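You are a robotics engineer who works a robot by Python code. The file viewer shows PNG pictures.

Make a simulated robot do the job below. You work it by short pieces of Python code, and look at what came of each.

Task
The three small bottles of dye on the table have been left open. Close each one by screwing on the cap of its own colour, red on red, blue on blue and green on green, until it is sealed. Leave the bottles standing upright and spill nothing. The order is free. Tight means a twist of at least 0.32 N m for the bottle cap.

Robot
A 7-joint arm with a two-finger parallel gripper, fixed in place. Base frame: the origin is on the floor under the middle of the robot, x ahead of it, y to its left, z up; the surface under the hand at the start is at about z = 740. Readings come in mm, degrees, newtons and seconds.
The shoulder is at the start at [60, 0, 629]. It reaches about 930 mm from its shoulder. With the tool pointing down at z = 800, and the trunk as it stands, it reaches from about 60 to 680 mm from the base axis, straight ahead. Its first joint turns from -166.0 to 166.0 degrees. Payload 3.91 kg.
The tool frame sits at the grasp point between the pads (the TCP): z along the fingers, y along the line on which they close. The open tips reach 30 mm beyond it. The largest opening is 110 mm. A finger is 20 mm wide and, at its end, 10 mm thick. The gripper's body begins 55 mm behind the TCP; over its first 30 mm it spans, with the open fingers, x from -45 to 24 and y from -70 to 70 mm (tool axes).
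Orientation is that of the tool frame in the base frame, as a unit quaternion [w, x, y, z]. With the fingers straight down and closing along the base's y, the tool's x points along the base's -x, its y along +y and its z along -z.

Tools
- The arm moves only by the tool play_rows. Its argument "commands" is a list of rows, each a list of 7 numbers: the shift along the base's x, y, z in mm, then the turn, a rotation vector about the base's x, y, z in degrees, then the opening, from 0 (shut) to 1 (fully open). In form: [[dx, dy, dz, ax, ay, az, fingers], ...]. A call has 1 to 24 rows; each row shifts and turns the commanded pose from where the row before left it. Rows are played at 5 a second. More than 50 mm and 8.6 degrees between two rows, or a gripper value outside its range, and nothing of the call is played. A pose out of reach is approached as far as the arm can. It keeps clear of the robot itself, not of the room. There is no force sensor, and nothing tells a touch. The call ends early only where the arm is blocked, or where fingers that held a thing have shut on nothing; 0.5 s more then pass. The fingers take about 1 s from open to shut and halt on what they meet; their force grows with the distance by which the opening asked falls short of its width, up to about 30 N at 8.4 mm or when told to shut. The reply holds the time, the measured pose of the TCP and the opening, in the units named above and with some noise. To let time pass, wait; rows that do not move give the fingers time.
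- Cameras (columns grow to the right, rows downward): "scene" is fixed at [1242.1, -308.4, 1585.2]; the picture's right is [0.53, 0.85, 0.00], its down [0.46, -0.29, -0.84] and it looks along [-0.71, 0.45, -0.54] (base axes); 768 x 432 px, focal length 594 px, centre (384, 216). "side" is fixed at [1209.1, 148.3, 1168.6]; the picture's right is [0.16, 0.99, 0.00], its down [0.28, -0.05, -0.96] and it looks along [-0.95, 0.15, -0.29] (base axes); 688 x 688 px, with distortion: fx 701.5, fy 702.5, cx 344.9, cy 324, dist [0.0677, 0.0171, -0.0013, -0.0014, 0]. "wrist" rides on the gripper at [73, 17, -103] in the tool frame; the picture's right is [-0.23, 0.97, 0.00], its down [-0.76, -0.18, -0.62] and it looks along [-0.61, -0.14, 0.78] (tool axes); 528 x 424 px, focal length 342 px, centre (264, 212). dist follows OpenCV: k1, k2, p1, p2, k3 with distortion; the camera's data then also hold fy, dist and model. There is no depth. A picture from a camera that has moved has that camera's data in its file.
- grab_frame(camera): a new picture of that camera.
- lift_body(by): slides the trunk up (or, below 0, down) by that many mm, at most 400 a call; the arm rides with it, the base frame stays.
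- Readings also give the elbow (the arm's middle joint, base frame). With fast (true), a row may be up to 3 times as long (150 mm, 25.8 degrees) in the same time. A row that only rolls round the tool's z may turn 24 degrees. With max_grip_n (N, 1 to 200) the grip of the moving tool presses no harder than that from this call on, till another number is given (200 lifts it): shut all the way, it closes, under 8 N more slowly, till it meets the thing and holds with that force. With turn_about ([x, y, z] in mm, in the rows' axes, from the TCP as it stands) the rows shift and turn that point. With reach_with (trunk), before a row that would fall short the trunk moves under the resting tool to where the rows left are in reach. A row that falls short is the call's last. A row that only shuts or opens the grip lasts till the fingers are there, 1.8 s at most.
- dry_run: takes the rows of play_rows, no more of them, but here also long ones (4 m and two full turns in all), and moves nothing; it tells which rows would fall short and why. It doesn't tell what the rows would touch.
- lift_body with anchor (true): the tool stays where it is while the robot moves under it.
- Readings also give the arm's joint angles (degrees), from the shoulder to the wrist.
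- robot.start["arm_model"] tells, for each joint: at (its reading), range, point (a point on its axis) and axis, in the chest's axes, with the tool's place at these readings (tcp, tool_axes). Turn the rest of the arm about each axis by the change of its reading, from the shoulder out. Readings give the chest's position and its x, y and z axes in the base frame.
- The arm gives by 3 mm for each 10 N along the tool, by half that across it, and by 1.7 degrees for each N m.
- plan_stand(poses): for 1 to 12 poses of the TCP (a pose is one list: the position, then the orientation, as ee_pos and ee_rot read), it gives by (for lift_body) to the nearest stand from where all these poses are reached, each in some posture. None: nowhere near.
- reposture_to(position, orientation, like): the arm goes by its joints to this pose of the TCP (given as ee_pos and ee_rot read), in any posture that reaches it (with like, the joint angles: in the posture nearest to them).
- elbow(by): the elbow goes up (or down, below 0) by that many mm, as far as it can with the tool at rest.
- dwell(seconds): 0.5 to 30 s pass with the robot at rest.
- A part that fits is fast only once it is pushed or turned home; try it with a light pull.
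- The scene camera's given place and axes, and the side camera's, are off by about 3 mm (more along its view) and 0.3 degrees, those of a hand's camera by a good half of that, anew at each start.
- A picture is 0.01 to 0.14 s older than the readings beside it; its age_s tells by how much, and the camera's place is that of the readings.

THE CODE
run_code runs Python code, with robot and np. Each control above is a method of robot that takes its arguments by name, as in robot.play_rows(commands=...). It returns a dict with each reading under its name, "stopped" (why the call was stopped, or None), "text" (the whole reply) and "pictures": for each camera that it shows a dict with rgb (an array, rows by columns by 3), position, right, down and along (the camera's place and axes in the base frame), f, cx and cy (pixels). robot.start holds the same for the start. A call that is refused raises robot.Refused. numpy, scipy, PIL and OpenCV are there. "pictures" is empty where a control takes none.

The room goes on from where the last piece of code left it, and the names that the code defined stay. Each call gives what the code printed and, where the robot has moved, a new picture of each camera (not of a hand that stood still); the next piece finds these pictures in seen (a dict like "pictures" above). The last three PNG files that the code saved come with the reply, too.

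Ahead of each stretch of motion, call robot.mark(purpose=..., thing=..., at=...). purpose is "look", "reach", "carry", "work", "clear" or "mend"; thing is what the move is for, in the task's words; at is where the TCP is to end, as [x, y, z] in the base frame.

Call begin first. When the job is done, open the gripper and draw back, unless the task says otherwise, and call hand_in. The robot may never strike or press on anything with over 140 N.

Request:
begin()

```text
The code runs in /workdir/runs/start0.
time_s: 0.0
ee_pos: [365.6, 181.6, 973.8]
ee_rot: [0.0, 0.0, 1.0, 0.0]
grip_width: 109.9
joint angles: [8.9, 3.6, 43.3, 62.7, -2.6, 114.6, 33.2]
elbow: [113.6, 19.6, 1001.2]
trunk travel left (down, up): [-184.0, 6.0]
chest position: [1.2, 0.7, 628.2]
chest axes: [[1.0, -0.0002, -0.001], [0.0002, 1.0, -0.0019], [0.001, 0.0019, 1.0]]
at 0 s; pictures: scene, wrist, side
```

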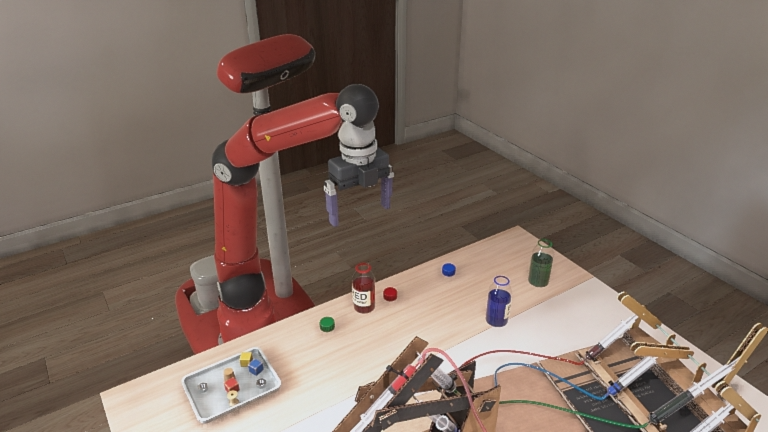

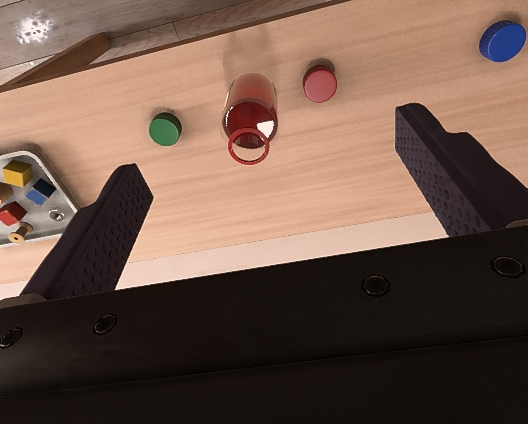

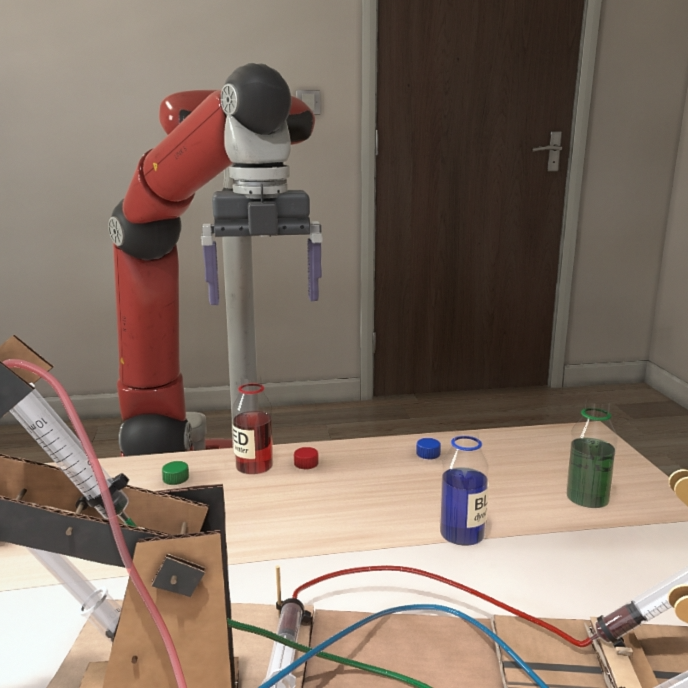

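```python
import cv2
from PIL import Image
s=robot.start
print({k:v for k,v in s.items() if k not in('pictures',)})
for k,p in s['pictures'].items():
    print(k,{a:b for a,b in p.items() if a!='rgb'})
    Image.fromarray(p['rgb']).save(f'/workdir/runs/start0/start_{k}.png')
def crop(p,box,sc,name):
    im=Image.fromarray(p['rgb'] if isinstance(p,dict) else p).crop(box)
    im=im.resize((im.width*sc,im.height*sc),Image.BICUBIC); im.save(name)
P=s['pictures']
crop(P['side'],(140,360,340,500),6,'a.png')
crop(P['side'],(400,380,640,560),5,'b.png')
crop(P['scene'],(300,220,580,350),5,'c.png')
```

```text
{'stopped': None, 'text': 'time_s: 0.0\nee_pos: [365.6, 181.6, 973.8]\nee_rot: [0.0, 0.0, 1.0, 0.0]\ngrip_width: 109.9\njoint angles: [8.9, 3.6, 43.3, 62.7, -2.6, 114.6, 33.2]\nelbow: [113.6, 19.6, 1001.2]\ntrunk travel left (down, up): [-184.0, 6.0]\nchest position: [1.2, 0.7, 628.2]\nchest axes: [[1.0, -0.0002, -0.001], [0.0002, 1.0, -0.0019], [0.001, 0.0019, 1.0]]', 'time_s': 0.0, 'ee_pos': [365.6, 181.6, 973.8], 'ee_rot': [0.0, 0.0, 1.0, 0.0], 'grip_width': 109.9, 'joint angles': [8.9, 3.6, 43.3, 62.7, -2.6, 114.6, 33.2], 'elbow': [113.6, 19.6, 1001.2], 'trunk travel left (down, up)': [-184.0, 6.0], 'chest position': [1.2, 0.7, 628.2], 'chest axes': [[1.0, -0.0002, -0.001], [0.0002, 1.0, -0.0019], [0.001, 0.0019, 1.0]], 'arm_model': {'at': [8.89, 3.59, 43.27, 62.72, -2.63, 114.59, 33.25], 'range': [[-164.0, 164.0], [-84.0, 118.0], [-147.0, 147.0], [2.0, 147.0], [-164.0, 164.0], [-115.0, 115.0], [-172.0, 172.0]], 'point': [[59.5, -0.9, -167.2], [59.4, -1.2, 0.3], [66.2, -2.5, 112.4], [113.5, 16.0, 372.3], [185.2, 60.7, 453.1], [363.9, 177.5, 551.5], [364.0, 177.7, 481.5]], 'axis': [[0.001, 0.0019, -1.0], [0.1545, 0.988, 0.002], [0.0608, -0.0115, 0.9981], [-0.5635, 0.825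, 0.0439], [0.7602, 0.4969, 0.4186], [-0.548, 0.8365, 0.0021], [0.001, 0.0032, -1.0]], 'slides': [False, False, False, False, False, False, False], 'tcp': [364.1, 178.2, 346.5], 'tool_axes': [[-1.0, 0.0003, -0.001], [0.0003, 1.0, 0.0032], [0.001, 0.0032, -1.0]]}}
scene {'position': array([1242.1, -308.4, 1585.2]), 'right': array([0.5329, 0.8462, 0.    ]), 'down': array([ 0.4563, -0.2874, -0.8422]), 'along': array([-0.7126,  0.4488, -0.5392]), 'f': 593.5, 'cx': 384.0, 'cy': 216.0, 'age_s': 0.076}
wrist {'position': array([ 293.2,  199. , 1075.7]), 'right': array([ 2.271e-01,  9.738e-01, -1.000e-04]), 'down': array([ 0.7615, -0.1775,  0.6235]), 'along': array([ 0.6071, -0.1416, -0.7819]), 'f': 342.5, 'cx': 264.0, 'cy': 212.0, 'age_s': 0.07}
side {'position': array([1209.1,  148.3, 1168.6]), 'right': array([0.159 , 0.9873, 0.    ]), 'down': array([ 0.2848, -0.0459, -0.9575]), 'along': array([-0.9453,  0.1522, -0.2885]), 'f': 701.5, 'cx': 344.9, 'cy': 324.0, 'fy': 702.5, 'dist': array([ 0.0677,  0.0171, -0.0013, -0.0014,  0.    ]), 'model': 'radial', 'age_s': 0.103}
at 0 s; pictures: a.png, b.png, c.png
```

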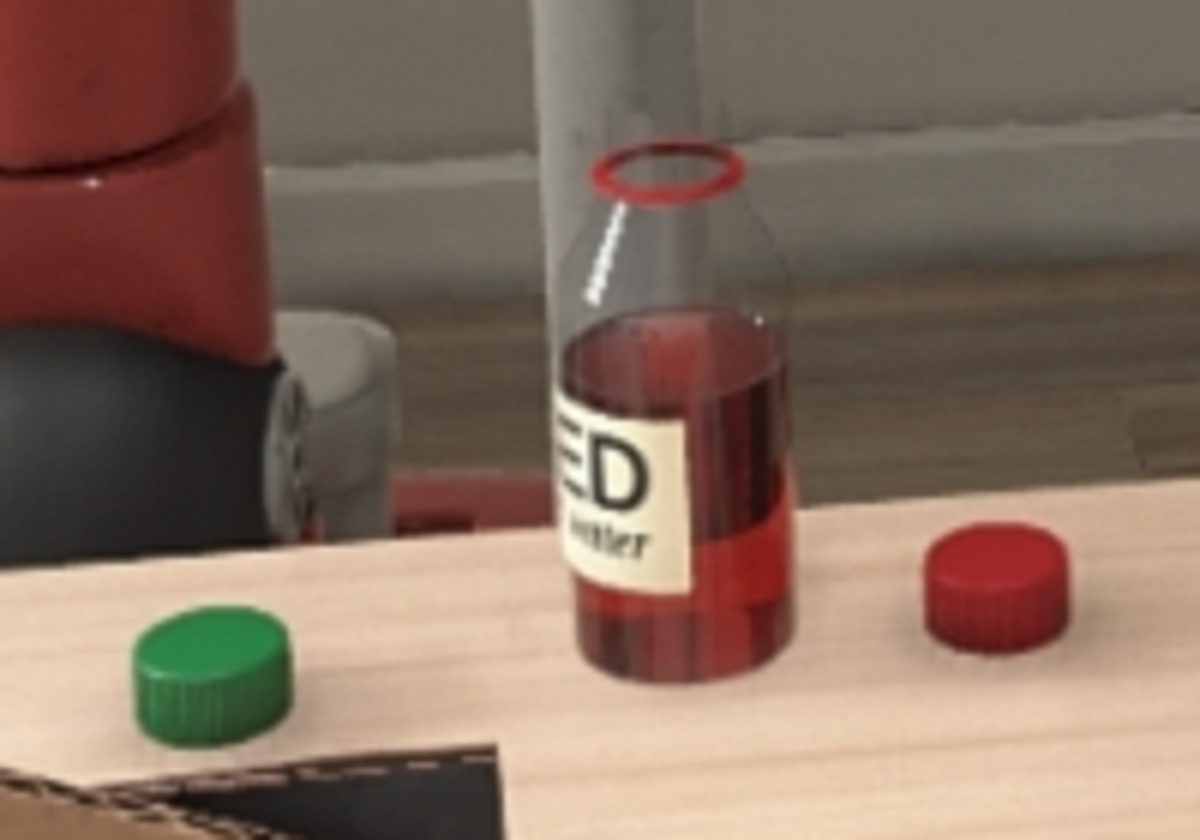

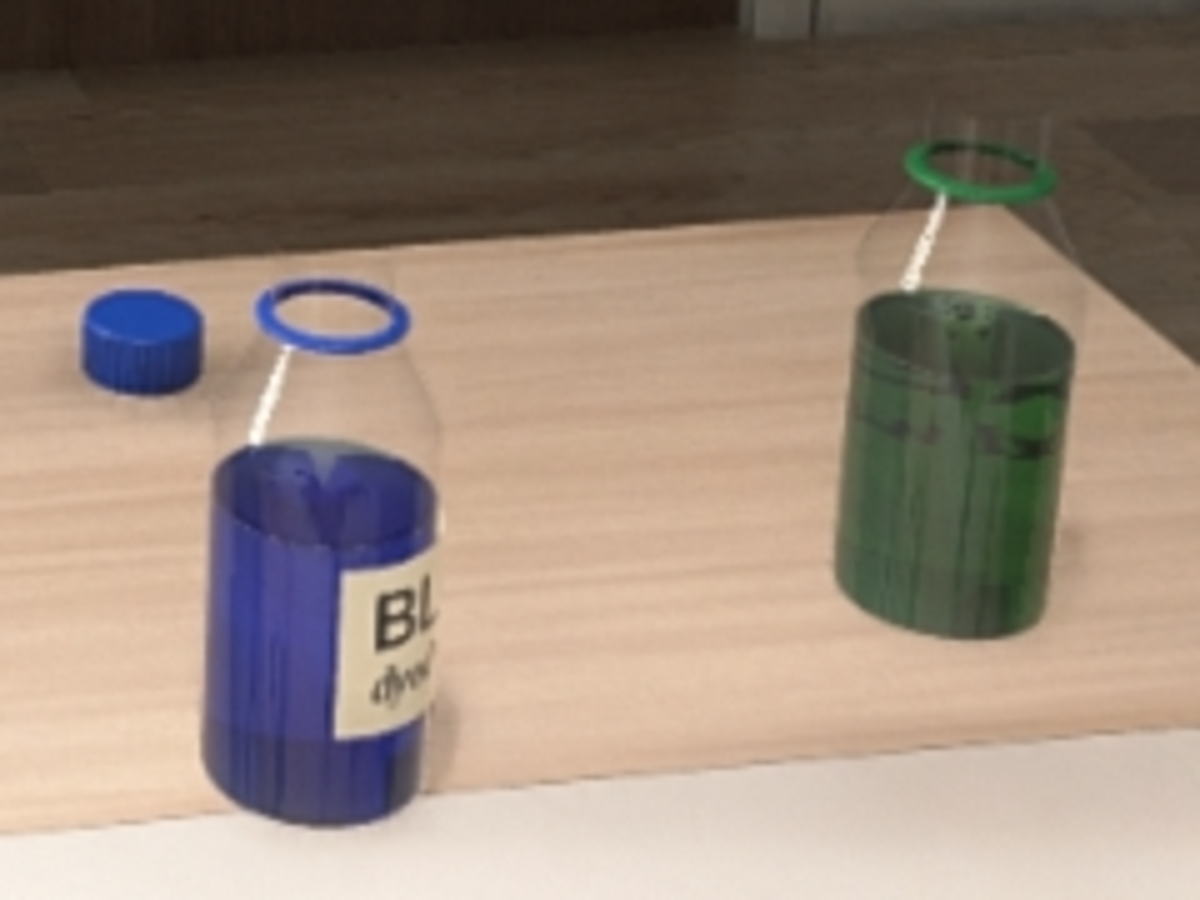

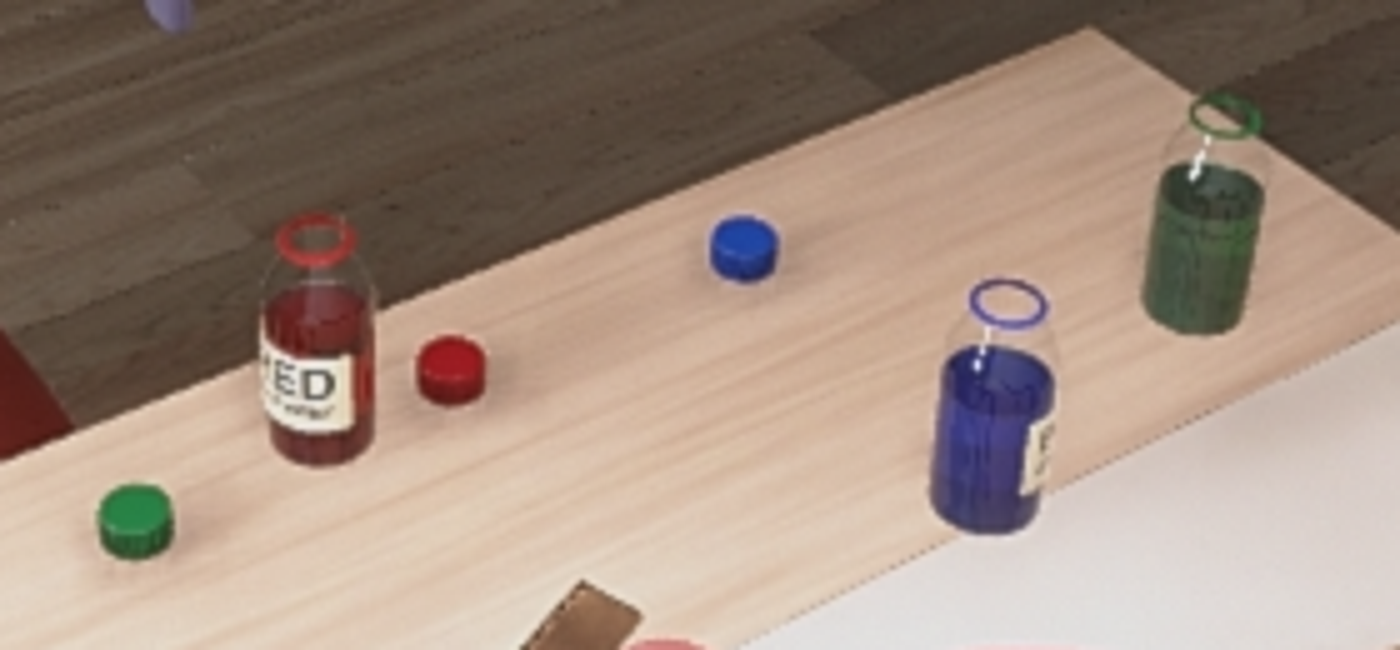

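```python
from scipy.spatial.transform import Rotation as Rot
from scipy.optimize import least_squares
def avg(cam,n=8):
    ims=[];pos=[];ax=[]
    for i in range(n):
        r=robot.grab_frame(camera=cam); p=r['pictures'][cam]
        ims.append(p['rgb'].astype(float)); pos.append(p['position']); ax.append([p['right'],p['down'],p['along']])
    q=dict(p); q['rgbf']=np.mean(ims,0); q['rgb']=np.clip(q['rgbf']+.5,0,255).astype(np.uint8)
    q['position']=np.mean(pos,0); a=np.mean(ax,0); q['right'],q['down'],q['along']=a
    return q,r
def proj(p,X):
    X=np.atleast_2d(X)-p['position']
    z=X@p['along']; x=X@p['right']/z; y=X@p['down']/z
    if 'dist' in p:
        k1,k2,p1,p2,k3=p['dist']; r2=x*x+y*y; k=1+k1*r2+k2*r2**2+k3*r2**3
        x,y=x*k+2*p1*x*y+p2*(r2+2*x*x), y*k+p1*(r2+2*y*y)+2*p2*x*y
    return np.stack([p['cx']+p['f']*x,p['cy']+p.get('fy',p['f'])*y],-1)
def ray(p,u,v):
    x=(u-p['cx'])/p['f']; y=(v-p['cy'])/p.get('fy',p['f'])
    if 'dist' in p:
        x,y=cv2.undistortPoints(np.array([[[x,y]]],float),np.eye(3),np.array(p['dist']))[0,0]
    d=p['along']+x*p['right']+y*p['down']; return d/np.linalg.norm(d)
def onz(p,u,v,z):
    d=ray(p,u,v); return p['position']+d*(z-p['position'][2])/d[2]
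def tri(obs):
    A=np.zeros((3,3));b=np.zeros(3)
    for p,u,v in obs:
        d=ray(p,u,v);M=np.eye(3)-np.outer(d,d);A+=M;b+=M@p['position']
    X=np.linalg.solve(A,b)
    return X,[np.round(proj(p,X)[0]-[u,v],1) for p,u,v in obs]
A0={}
for c in ('scene','side','wrist'):
    A0[c],r=avg(c,10)
print(r['text'])
print(A0['wrist']['position'])
crop(A0['wrist'],(130,50,360,190),5,'a.png')
crop(A0['side'],(430,400,510,480),12,'b.png')
crop(A0['side'],(560,385,640,465),12,'c.png')
```

```text
taken
[ 293.2  199.  1075.7]
at 0 s; pictures: a.png, b.png, c.png
```

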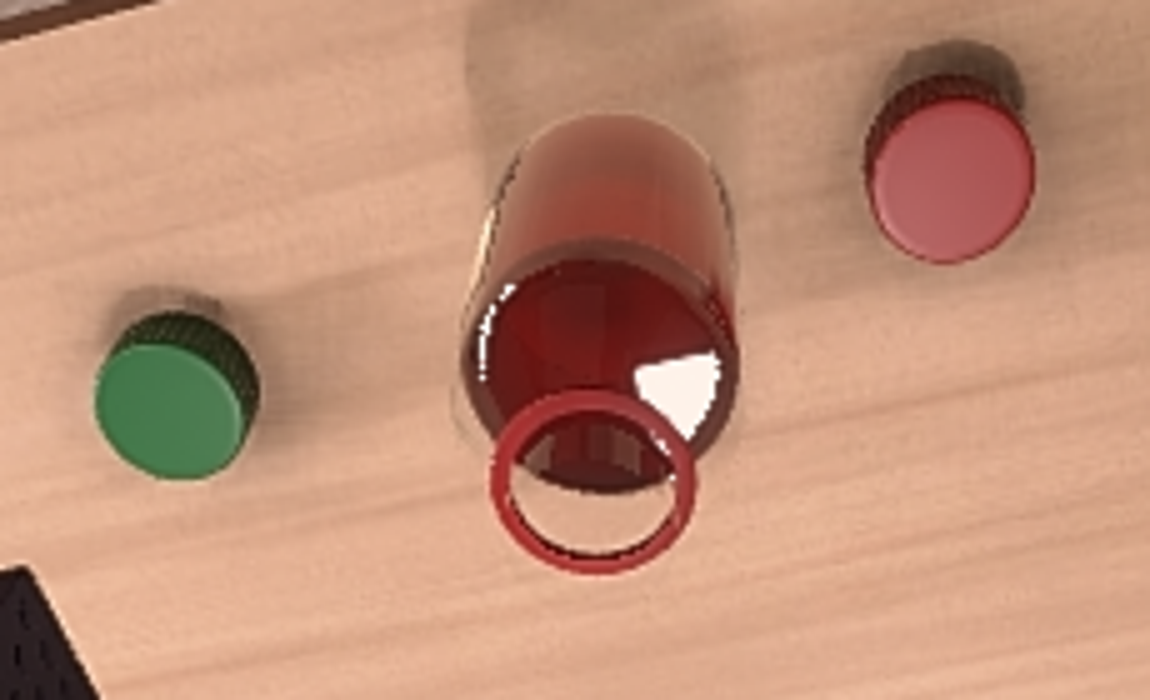

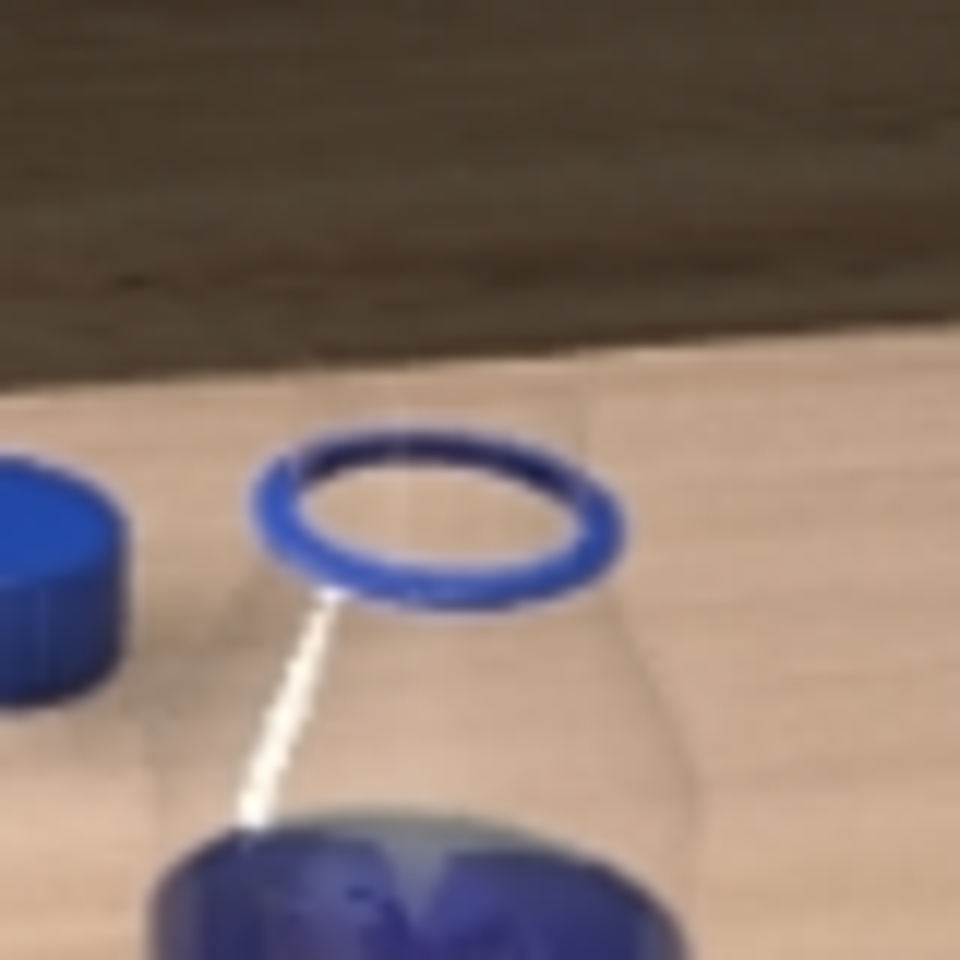

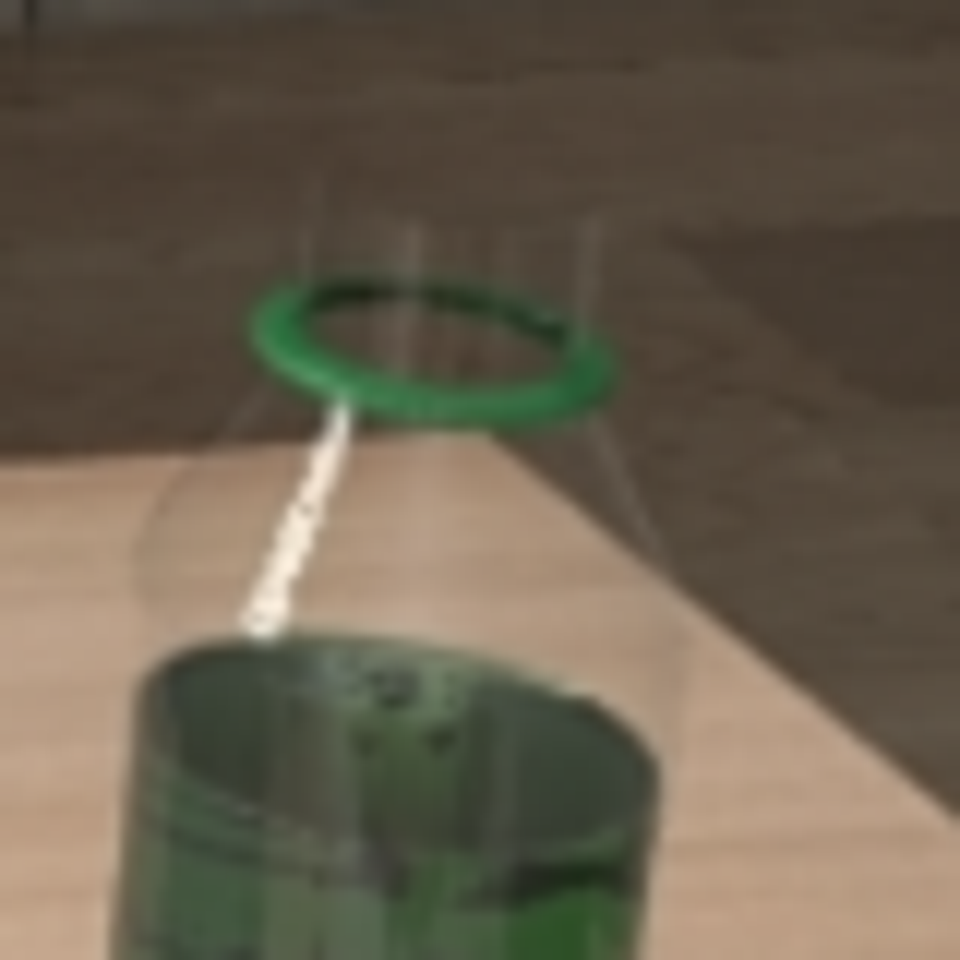

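```python
sd,sc,wr=A0['side'],A0['scene'],A0['wrist']
obs={'rR':[(sd,251.3,388.8),(sc,363.2,268),(wr,248.6,146.2)],
'rB':[(sd,466.5,443.3),(sc,501.8,280.8)],
'rG':[(sd,596.2,414.3),(sc,545.2,243.2)],
'cG':[(sd,175.3,467.2),(sc,327.2,322),(wr,164.2,132.2)],
'cR':[(sd,306,452.8),(sc,390.2,292),(wr,320.6,86.2)],
'cB':[(sd,428.6,443.2),(sc,448.8,267.6)]}
for k,o in obs.items():
    X,e=tri(o); print(k,X.round(1),e, tri(o[:2])[0].round(1), 'mm/px side',((X-sd['position'])@sd['along']/701.5).round(3))
crop(A0['wrist'],(448,0,528,80),10,'a.png')
def enh(p,box,sc_,name,g=4):
    a=p['rgbf'][box[1]:box[3],box[0]:box[2]]
    a=cv2.resize(a,None,fx=sc_,fy=sc_,interpolation=cv2.INTER_CUBIC)
    b=cv2.GaussianBlur(a,(0,0),sc_*3)
    Image.fromarray(np.clip(128+(a-b)*g,0,255).astype(np.uint8)).save(name)
enh(sd,(215,360,295,480),8,'b.png',8)
enh(wr,(205,60,295,190),8,'c.png',8)
```

```text
rR [408.8 162.9 847.6] [array([0.4, 0.3]), array([-1.5,  0. ]), array([3.4, 1.2])] [414.9 162.7 851. ] mm/px side 1.214
rB [594.8 371.5 850.9] [array([ 0.5, -0.7]), array([-0.2,  0.4])] [594.8 371.5 850.9] mm/px side 1.007
rG [548.3 534.7 851.3] [array([ 0.9, -0.9]), array([-0.4,  0.5])] [548.3 534.7 851.3] mm/px side 1.105
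cG [420.   69.1 756.8] [array([0.8, 0.4]), array([-1.8, -0.3]), array([2.8, 1.1])] [428.   69.2 761.8] mm/px side 1.215
cR [409.9 227.9 756.8] [array([0.4, 0.7]), array([-1.4, -0.1]), array([2.6, 1.1])] [416.9 226.9 761.6] mm/px side 1.264
cB [415.9 385.2 761.8] [array([ 0.1, -0.2]), array([-0. ,  0.1])] [415.9 385.2 761.8] mm/px side 1.288
at 0 s; pictures: a.png, b.png, c.png
```

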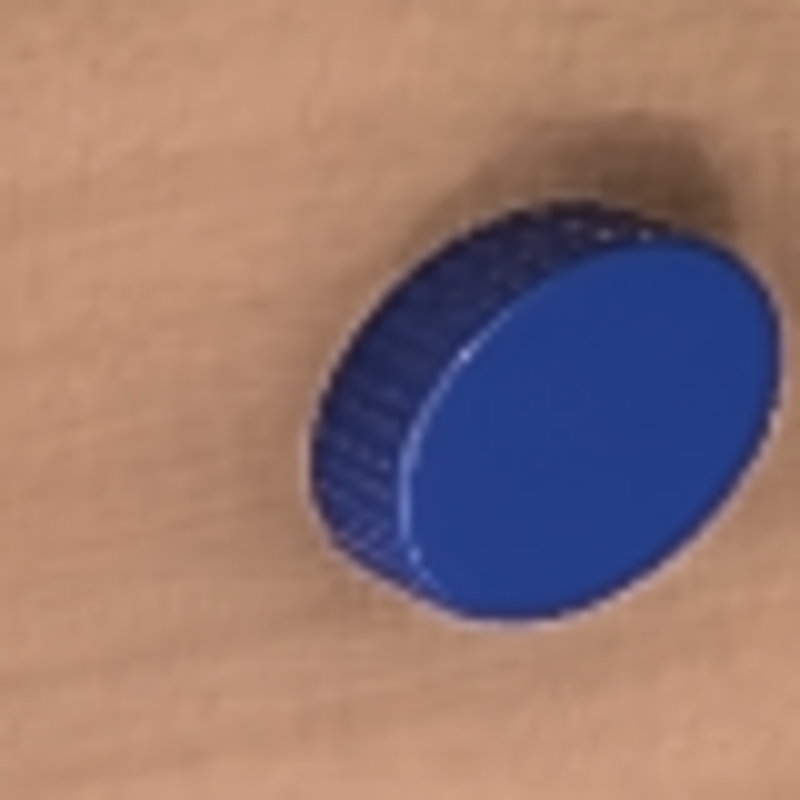

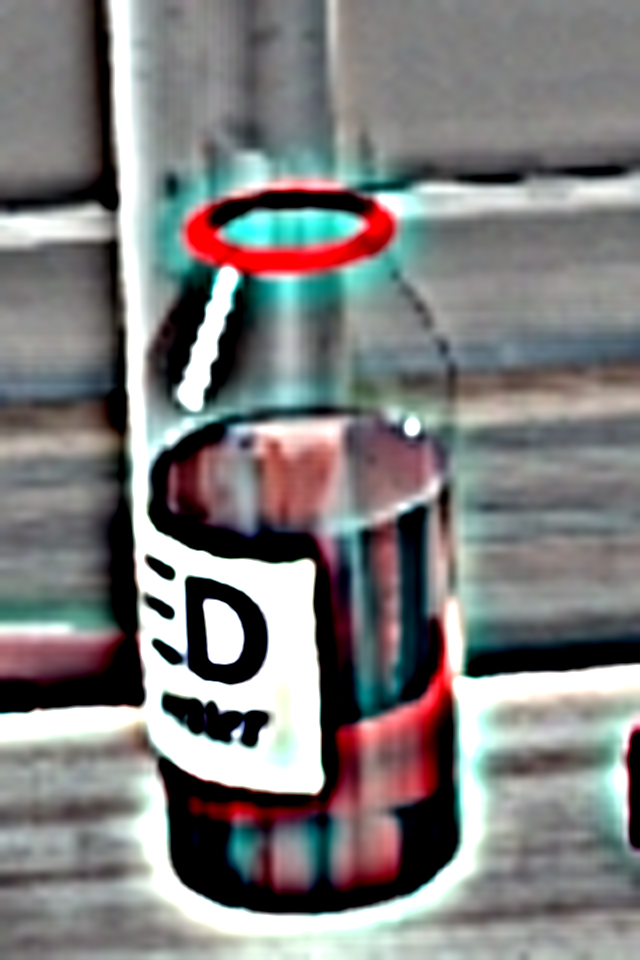

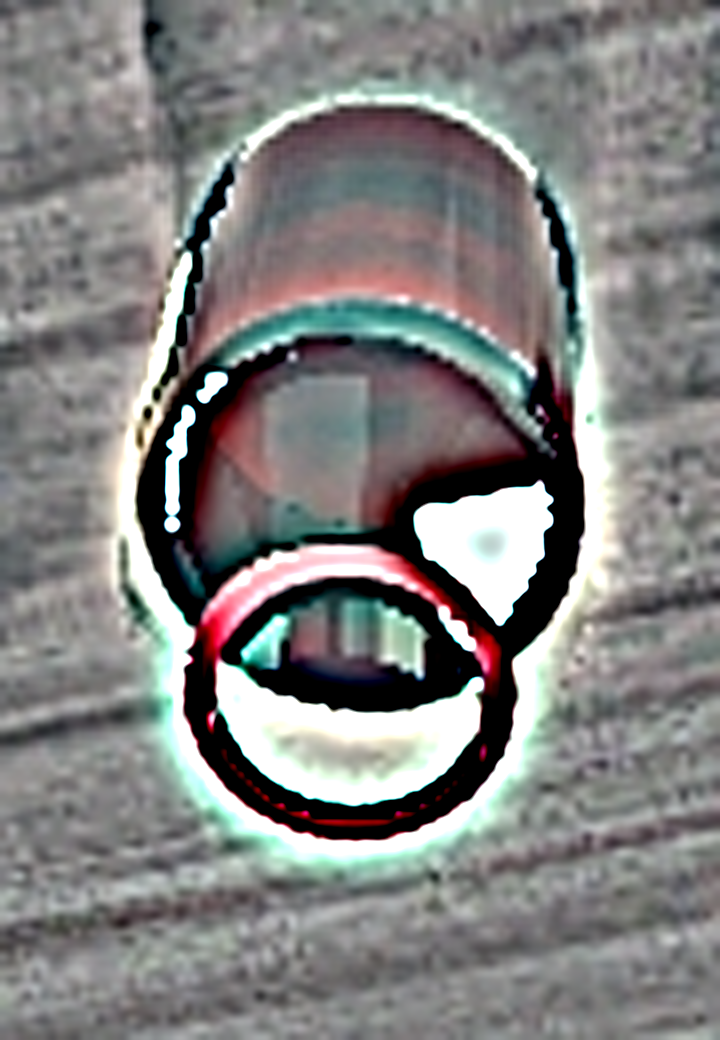

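```python
from scipy.ndimage import map_coordinates, gaussian_filter1d
TH=np.linspace(0,2*np.pi,180,endpoint=False); CS=np.stack([np.cos(TH),np.sin(TH),0*TH],1)
def solid(c,prof,R=None):
    X=np.concatenate([CS*r+[0,0,z] for r,z in prof])
    if R is not None: X=X@R.T
    return X+np.array(c)
def capprof(r=15.4,h=16): return [(r-1.0,0),(r,-1.0),(r,-h)]
def ringprof(r=15.6,h=2.4): return [(r-0.6,h/2),(r,0),(r-0.6,-h/2)]
PH=np.linspace(0,2*np.pi,48,endpoint=False); NR=np.stack([np.cos(PH),np.sin(PH)],1)
def edges(p,X,w=2.5,ming=6):
    uv=proj(p,X); idx=np.argmax(uv@NR.T,0); out=[]
    t=np.arange(-w-2,w+2.01,0.1)
    H,W=p['rgbf'].shape[:2]
    for j,(q,n) in enumerate(zip(uv[idx],NR)):
        pts=q+t[:,None]*n
        if pts.min()<1 or pts[:,0].max()>W-1 or pts[:,1].max()>H-1: continue
        tn=np.array([-n[1],n[0]])
        prof=np.mean([np.stack([map_coordinates(p['rgbf'][...,c],[pts[:,1]+o*tn[1]-.5,pts[:,0]+o*tn[0]-.5],order=1) for c in range(3)],1) for o in(-.7,0,.7)],0)
        g=np.linalg.norm(gaussian_filter1d(prof,5,axis=0,order=1),axis=1)*10
        g2=g*(np.abs(t)<=w); i=np.argmax(g2)
        if g[i]<ming or abs(t[i])>w-.15: continue
        out.append((j,(pts[i]@n),pts[i]))
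    return out
def sres(p,X,E):
    uv=proj(p,X); js=[e[0] for e in E]
    return (uv@NR[js].T).max(0)-np.array([e[1] for e in E])
def adj(p,d):
    q=dict(p); M=np.stack([p['right'],p['down'],p['along']],1)
    q['position']=p['position']+M@d[:3]
    M2=M@Rot.from_rotvec(np.radians(d[3:6])).as_matrix()
    q['right'],q['down'],q['along']=M2.T; return q
def fit1(p,uv,z,prof,keep=None,w=2.5):
    c=onz(p,uv[0],uv[1],z)
    for it in range(3):
        E=edges(p,solid(c,prof),w if it==0 else 1.5)
        if keep is not None: E=[e for e in E if keep(e)]
        r=least_squares(lambda x:sres(p,solid([x[0],x[1],z],prof),E)+x[2],[c[0],c[1],0],loss='soft_l1',f_scale=.2)
        c=np.array([r.x[0],r.x[1],z])
    return c,E,r
obs['cB'].append((wr,507.3,43))
VIEWS={'sd0':(sd,'side'),'sc0':(sc,'scene'),'w0':(wr,'wrist')}
OB=[]
for k,o in obs.items():
    for (p,u,v),vn in zip(o,['sd0','sc0','w0']):
        c,E,r=fit1(p,(u,v),847 if k[0]=='r' else 756.5,ringprof() if k[0]=='r' else capprof(),w=1.5)
        print(k,vn,c.round(1),len(E),r.x[2].round(2),r.fun.std().round(2))
        OB.append((k,vn,E))
def bundle(verbose=True):
    names=sorted({o[0] for o in OB}); wv=[v for v in VIEWS if VIEWS[v][1]=='wrist']
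    x0=np.concatenate([np.zeros(18),[847,756.5,15.6,15.4,16,2.4,0,0,0],np.concatenate([INIT[n][:2] for n in names]),np.zeros(6*len(wv))])
    ci={'side':0,'scene':1,'wrist':2}; o0=27+2*len(names)
    def cam(x,vn):
        p,c=VIEWS[vn]; d=x[6*ci[c]:6*ci[c]+6].copy()
        if c=='wrist': i=wv.index(vn); d+=x[o0+6*i:o0+6*i+6]
        return adj(p,d)
    def f(x):
        res=[x[:6]/[3,3,5,.3,.3,.3],x[6:12]/[3,3,5,.3,.3,.3],x[12:18]/[1.8,1.8,2.5,.18,.18,.18],x[24:27]/.3,[(x[19]-x[22]-740)/3],(x[o0:].reshape(-1,6)/[.3,.3,.3,.04,.04,.04]).ravel()]
        cams={vn:cam(x,vn) for vn in VIEWS}
        for k,vn,E in OB:
            i=names.index(k); xy=x[27+2*i:29+2*i]
            X=solid([*xy,x[18]],ringprof(x[20],x[23])) if k[0]=='r' else solid([*xy,x[19]],capprof(x[21],x[22]))
            e=(sres(cams[vn],X,E)+x[24+ci[VIEWS[vn][1]]])
            res.append(np.sign(e)*np.sqrt(2*(np.sqrt(1+(e/.25)**2)-1))*.25/.45)
        return np.concatenate(res)
    r=least_squares(f,x0); x=r.x; sg=np.sqrt(np.diag(np.linalg.inv(r.jac.T@r.jac)))
    CAL={c:x[6*i:6*i+6] for c,i in ci.items()}
    POS={n:np.array([*x[27+2*i:29+2*i],x[18] if n[0]=='r' else x[19]]) for i,n in enumerate(names)}
    if verbose:
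        for c,i in ci.items(): print(c,CAL[c].round(2),sg[6*i:6*i+6].round(2))
        print('zring,zcap,rr,rc,hc,hr,bias',x[18:27].round(2),sg[18:27].round(2))
        for i,n in enumerate(names): print(n,POS[n].round(2),sg[27+2*i:29+2*i].round(2))
        print('view noise',x[o0:].reshape(-1,6).round(2))
    return CAL,POS,x[18:27]
INIT={k:tri(o)[0] for k,o in obs.items()}
CAL,POS,G=bundle()
for n in('rR','rB','rG'):
    print(n,robot.dry_run(commands=[[*(np.array([*POS[n][:2],885])-s['ee_pos']),0,0,0,1]])['text'])
crop(sd,(190,140,340,320),5,'a.png'); crop(sc,(310,110,410,235),7,'b.png')
```

```text
rR sd0 [406.5 162.6 847. ] 48 -0.39 0.13
rR sc0 [409.5 166.  847. ] 44 0.36 0.14
rR w0 [408.2 160.5 847. ] 48 -0.35 0.29
rB sd0 [588.4 373.3 847. ] 48 -0.32 0.14
rB sc0 [590.4 376.2 847. ] 46 -0.12 0.06
rG sd0 [541.7 537.2 847. ] 46 -0.15 0.35
rG sc0 [543.8 540.6 847. ] 39 -0.04 0.14
cG sd0 [416.7  67.7 756.5] 48 -0.25 0.12
cG sc0 [420.5  72.5 756.5] 48 -0.39 0.1
cG w0 [419.3  66.  756.5] 48 -0.25 0.15
cR sd0 [405.7 228.  756.5] 48 -0.24 0.09
cR sc0 [409.7 232.1 756.5] 48 -0.43 0.1
cR w0 [409.3 225.8 756.5] 47 -0.12 0.36
cB sd0 [404.8 388.5 756.5] 48 -0.21 0.08
cB sc0 [408.9 391.9 756.5] 48 -0.36 0.1
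cB w0 [409.1 386.  756.5] 40 -0.2 0.15
side [-1.67  0.37  1.47 -0.08  0.    0.06] [1.94 1.69 3.02 0.1  0.14 0.06]
scene [-0.09 -0.15 -2.43 -0.06 -0.21  0.18] [2.3  2.26 3.91 0.12 0.12 0.12]
wrist [ 0.72 -0.38  0.58 -0.1  -0.03 -0.12] [1.62 1.62 1.98 0.16 0.13 0.11]
zring,zcap,rr,rc,hc,hr,bias [ 8.4653e+02  7.5696e+02  1.5440e+01  1.5150e+01  1.5740e+01  2.0600e+00
 -1.3000e-01 -1.1000e-01  1.0000e-02] [1.65 1.84 0.15 0.16 0.27 0.22 0.13 0.08 0.18]
cB [408.89 385.3  756.96] [2.13 2.1 ]
cG [419.82  66.5  756.96] [2.08 1.78]
cR [409.46 225.86 756.96] [2.08 1.81]
rB [589.91 370.71 846.53] [1.89 1.89]
rG [544.07 533.72 846.53] [2.06 2.42]
rR [408.71 160.93 846.53] [1.97 1.71]
view noise [[ 0.02 -0.01  0.01 -0.   -0.   -0.01]]
rR every row is in reach
rB would fall short: row 1 (row 1: joint 6 at its end (1 is at the shoulder); short by 165.0 mm and 0.0 degrees; no clear posture reaches the last pose from here; with reach_with the robot looks for a place from which the rows are in reach)
rG would fall short: row 1 (row 1: joint 6 at its end (1 is at the shoulder); short by 281.0 mm and 0.0 degrees; no clear posture reaches the last pose from here; with reach_with the robot looks for a place from which the rows are in reach)
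at 0 s; pictures: scene, wrist, side, a.png, b.png
```

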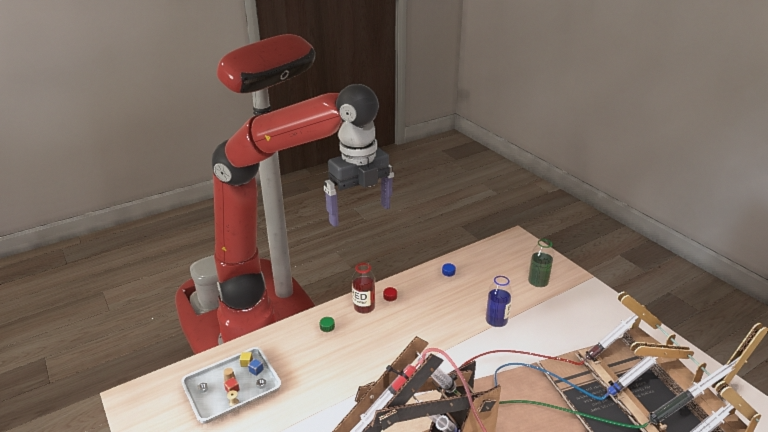

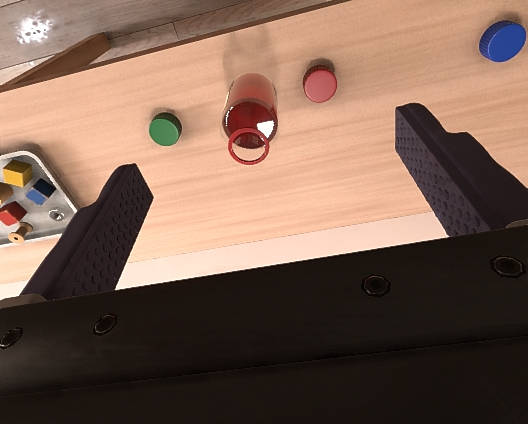

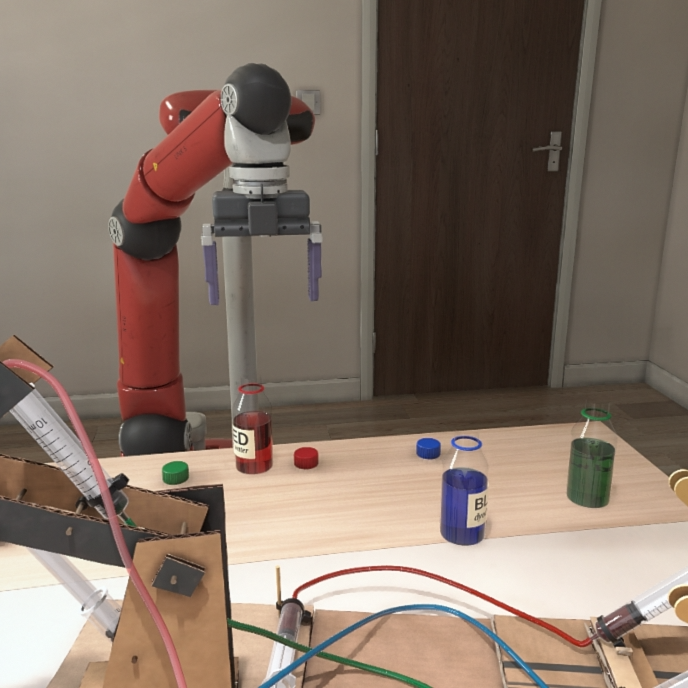

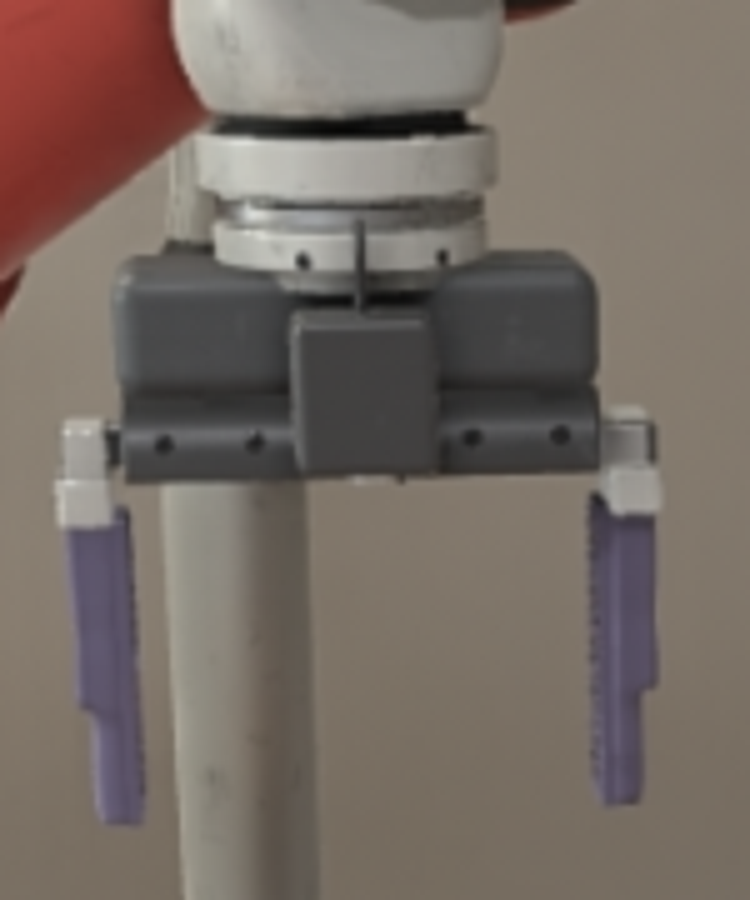

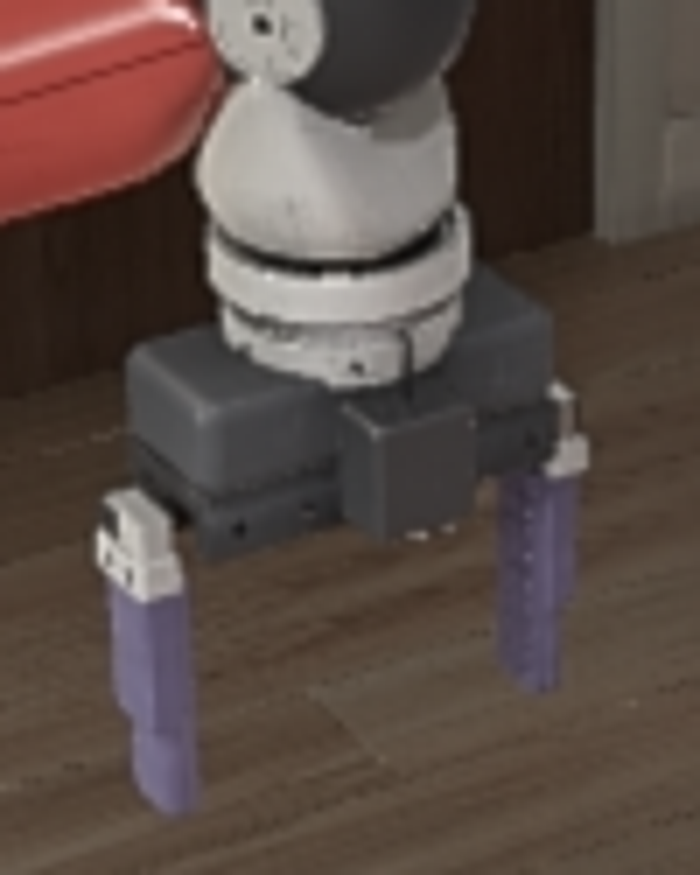

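```python
R0=Rot.from_quat([0,1,0,0])
def Rz(a): return Rot.from_euler('z',a,degrees=True)
def q2R(q): return Rot.from_quat([q[1],q[2],q[3],q[0]])
def R2q(R): q=R.as_quat(); return [q[3],q[0],q[1],q[2]]
CMD={'p':np.array(s['ee_pos'],float),'R':R0,'g':1.0}
def ss(t): t=np.clip(t,0,1); return t*t*(3-2*t)
def mkrows(poses,start=None):
    p,R=(CMD['p'],CMD['R']) if start is None else start; rows=[]
    for P_,R_,g in poses:
        rows.append([*map(float,np.array(P_)-p),*map(float,(R_*R.inv()).as_rotvec(degrees=True)),float(g)]); p,R=np.array(P_,float),R_
    return rows
def lim(rows):
    a=np.array(rows); return np.linalg.norm(a[:,:3],axis=1).max().round(1),np.linalg.norm(a[:,3:6],axis=1).max().round(1),len(rows)
LOG=[]
def show(r):
    e=np.array(r['ee_pos'])-CMD['p']; er=(q2R(r['ee_rot'])*CMD['R'].inv()).as_rotvec(degrees=True)
    print('t',r['time_s'],'pos',r['ee_pos'],'err',e.round(1),'rot err',er.round(2),'grip',r['grip_width'],'q',r['joint angles'],'chest',r['chest position'],'stopped',r['stopped'])
def play(poses,**kw):
    global LAST
    rows=mkrows(poses)
    for i in range(0,len(rows),24):
        r=robot.play_rows(commands=rows[i:i+24],**kw)
        P_,R_,g=poses[min(i+24,len(rows))-1]
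        CMD.update(p=np.array(P_,float),R=R_,g=g); LAST=r; LOG.append((dict(CMD),r)); show(r)
        if r['stopped']: print(r['text']); break
    return r
def trap(t,a=.25):
    t=np.clip(t,0,1); v=1/(1-a)
    return float(np.where(t<a,v*t*t/(2*a),np.where(t>1-a,1-v*(1-t)**2/(2*a),v*(t-a/2))))
p0=CMD['p']; tg=np.array([*POS['cR'][:2],815.])
N=15; poses=[]
for i in range(1,N+1):
    h=trap(i/10,.2); v=ss((i/N)**1.5)
    poses.append((np.array([*(p0[:2]+(tg-p0)[:2]*h),p0[2]+(tg[2]-p0[2])*v]),Rz(66*h)*R0,1-.5*h))
rows=mkrows(poses); print(lim(rows)); print([ (p.round(0)) for p,_,_ in poses])
print(robot.dry_run(commands=rows)['text'])
robot.mark(purpose='reach',thing='red cap',at=[float(tg[0]),float(tg[1]),774.])
r=play(poses); print(r['text'])
```

```text
(np.float64(19.3), np.float64(8.3), 15)
[array([367., 183., 974.]), array([371., 187., 973.]), array([377., 193., 970.]), array([382., 198., 966.]), array([388., 204., 958.]), array([393., 209., 948.]), array([398., 215., 936.]), array([404., 220., 920.]), array([408., 224., 903.]), array([409., 226., 884.]), array([409., 226., 865.]), array([409., 226., 846.]), array([409., 226., 830.]), array([409., 226., 819.]), array([409., 226., 815.])]
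every row is in reach
t 4.0 pos [409.7, 224.6, 815.6] err [ 0.2 -1.3  0.6] rot err [-0.09  0.35 -0.08] grip 54.1 q [11.3, 6.7, 48.8, 87.8, -4.8, 88.0, -28.4] chest [1.3, 0.7, 628.2] stopped None
time_s: 4.0
ee_pos: [409.7, 224.6, 815.6]
ee_rot: [-0.003, -0.544, 0.839, 0.001]
grip_width: 54.1
joint angles: [11.3, 6.7, 48.8, 87.8, -4.8, 88.0, -28.4]
elbow: [132.5, 15.8, 996.9]
joints allow a turn about the tool's z of: [200.0, -190.0]
trunk travel left (down, up): [-184.0, 6.0]
chest position: [1.3, 0.7, 628.2]
chest axes: [[1.0, 0.0, -0.0012], [0.0, 1.0, -0.002], [0.0012, 0.002, 1.0]]
at 4 s; pictures: scene, wrist, side
```

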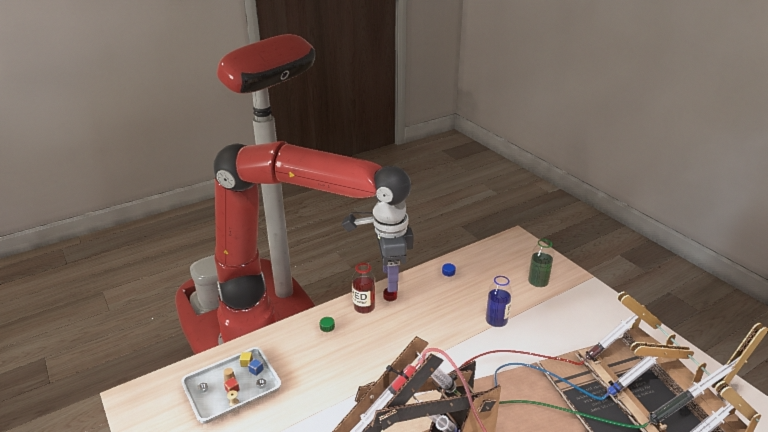

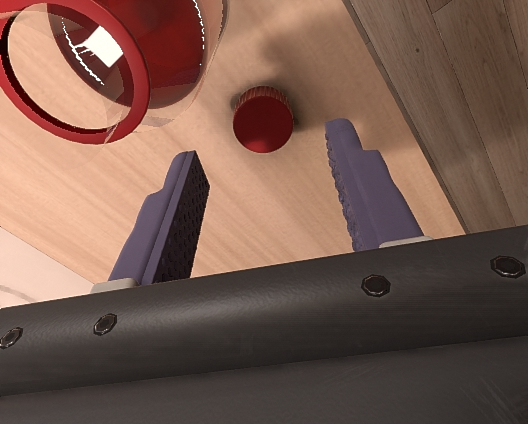

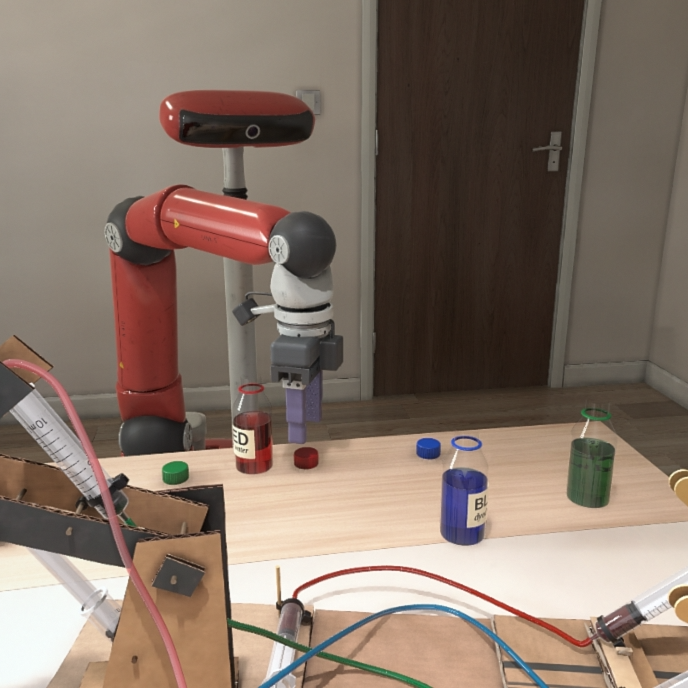

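```python
def snap(n=8):
    return {c:avg(c,n)[0] for c in('scene','side','wrist')}
def cal(p,c): return adj(p,CAL[c])
def model(k):
    return solid(POS[k],ringprof(G[2],G[5]) if k[0]=='r' else capprof(G[3],G[4]))
def overlay(p,Xs,box,sc_,name,pts=None):
    a=np.array(Image.fromarray(p['rgb']).crop(box).resize(((box[2]-box[0])*sc_,(box[3]-box[1])*sc_),Image.BICUBIC))
    for X in Xs:
        for u in (proj(p,X)-box[:2])*sc_:
            if abs(u).max()<1e4: cv2.circle(a,(int(u[0]),int(u[1])),1 if len(X)<30 else 0,(0,255,255),-1)
    if pts is not None:
        for u in (np.array(pts)-box[:2])*sc_: cv2.circle(a,(int(u[0]),int(u[1])),2,(255,255,0),-1)
    Image.fromarray(a).save(name)
def tcp_from_cam(p):
    M=np.stack([p['right'],p['down'],p['along']],1)
    R=M@MC.T; return p['position']-R@PC,Rot.from_matrix(R)
A1=snap()
print(robot.grab_frame(camera='wrist').keys())
w1=A1['wrist']; print(w1['position'],seen['wrist']['position'],r['pictures']['wrist']['position'] if r['pictures'] else None)
Rt=q2R(r['ee_rot']); print(Rt.inv().apply(w1['position']-r['ee_pos']), Rt.inv().apply([w1['right'],w1['down'],w1['along']]))
overlay(cal(w1,'wrist'),[model('cR'),model('rR')],(0,0,380,220),3,'a.png')
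crop(A1['side'],(210,270,370,490),4,'b.png')
print('cam low',tri([(cal(A1['side'],'side'),242,326),(cal(A1['scene'],'scene'),350,228)]))
```

```text
dict_keys(['stopped', 'text', 'taken', 'pictures'])
[366.4 166.7 919.6] [366.4 166.7 919.6] None
[  70.93854313   16.41872279 -103.64096025] [[-0.22717847  0.97388748 -0.00198301]
 [-0.76258278 -0.17912947 -0.62170736]
 [-0.60580744 -0.13977566  0.78333397]]
cam low (array([363.38632508, 156.19571918, 916.1021733 ]), [array([ 2.1, -2.8]), array([-0.9,  1.9])])
at 4 s; pictures: a.png, b.png
```

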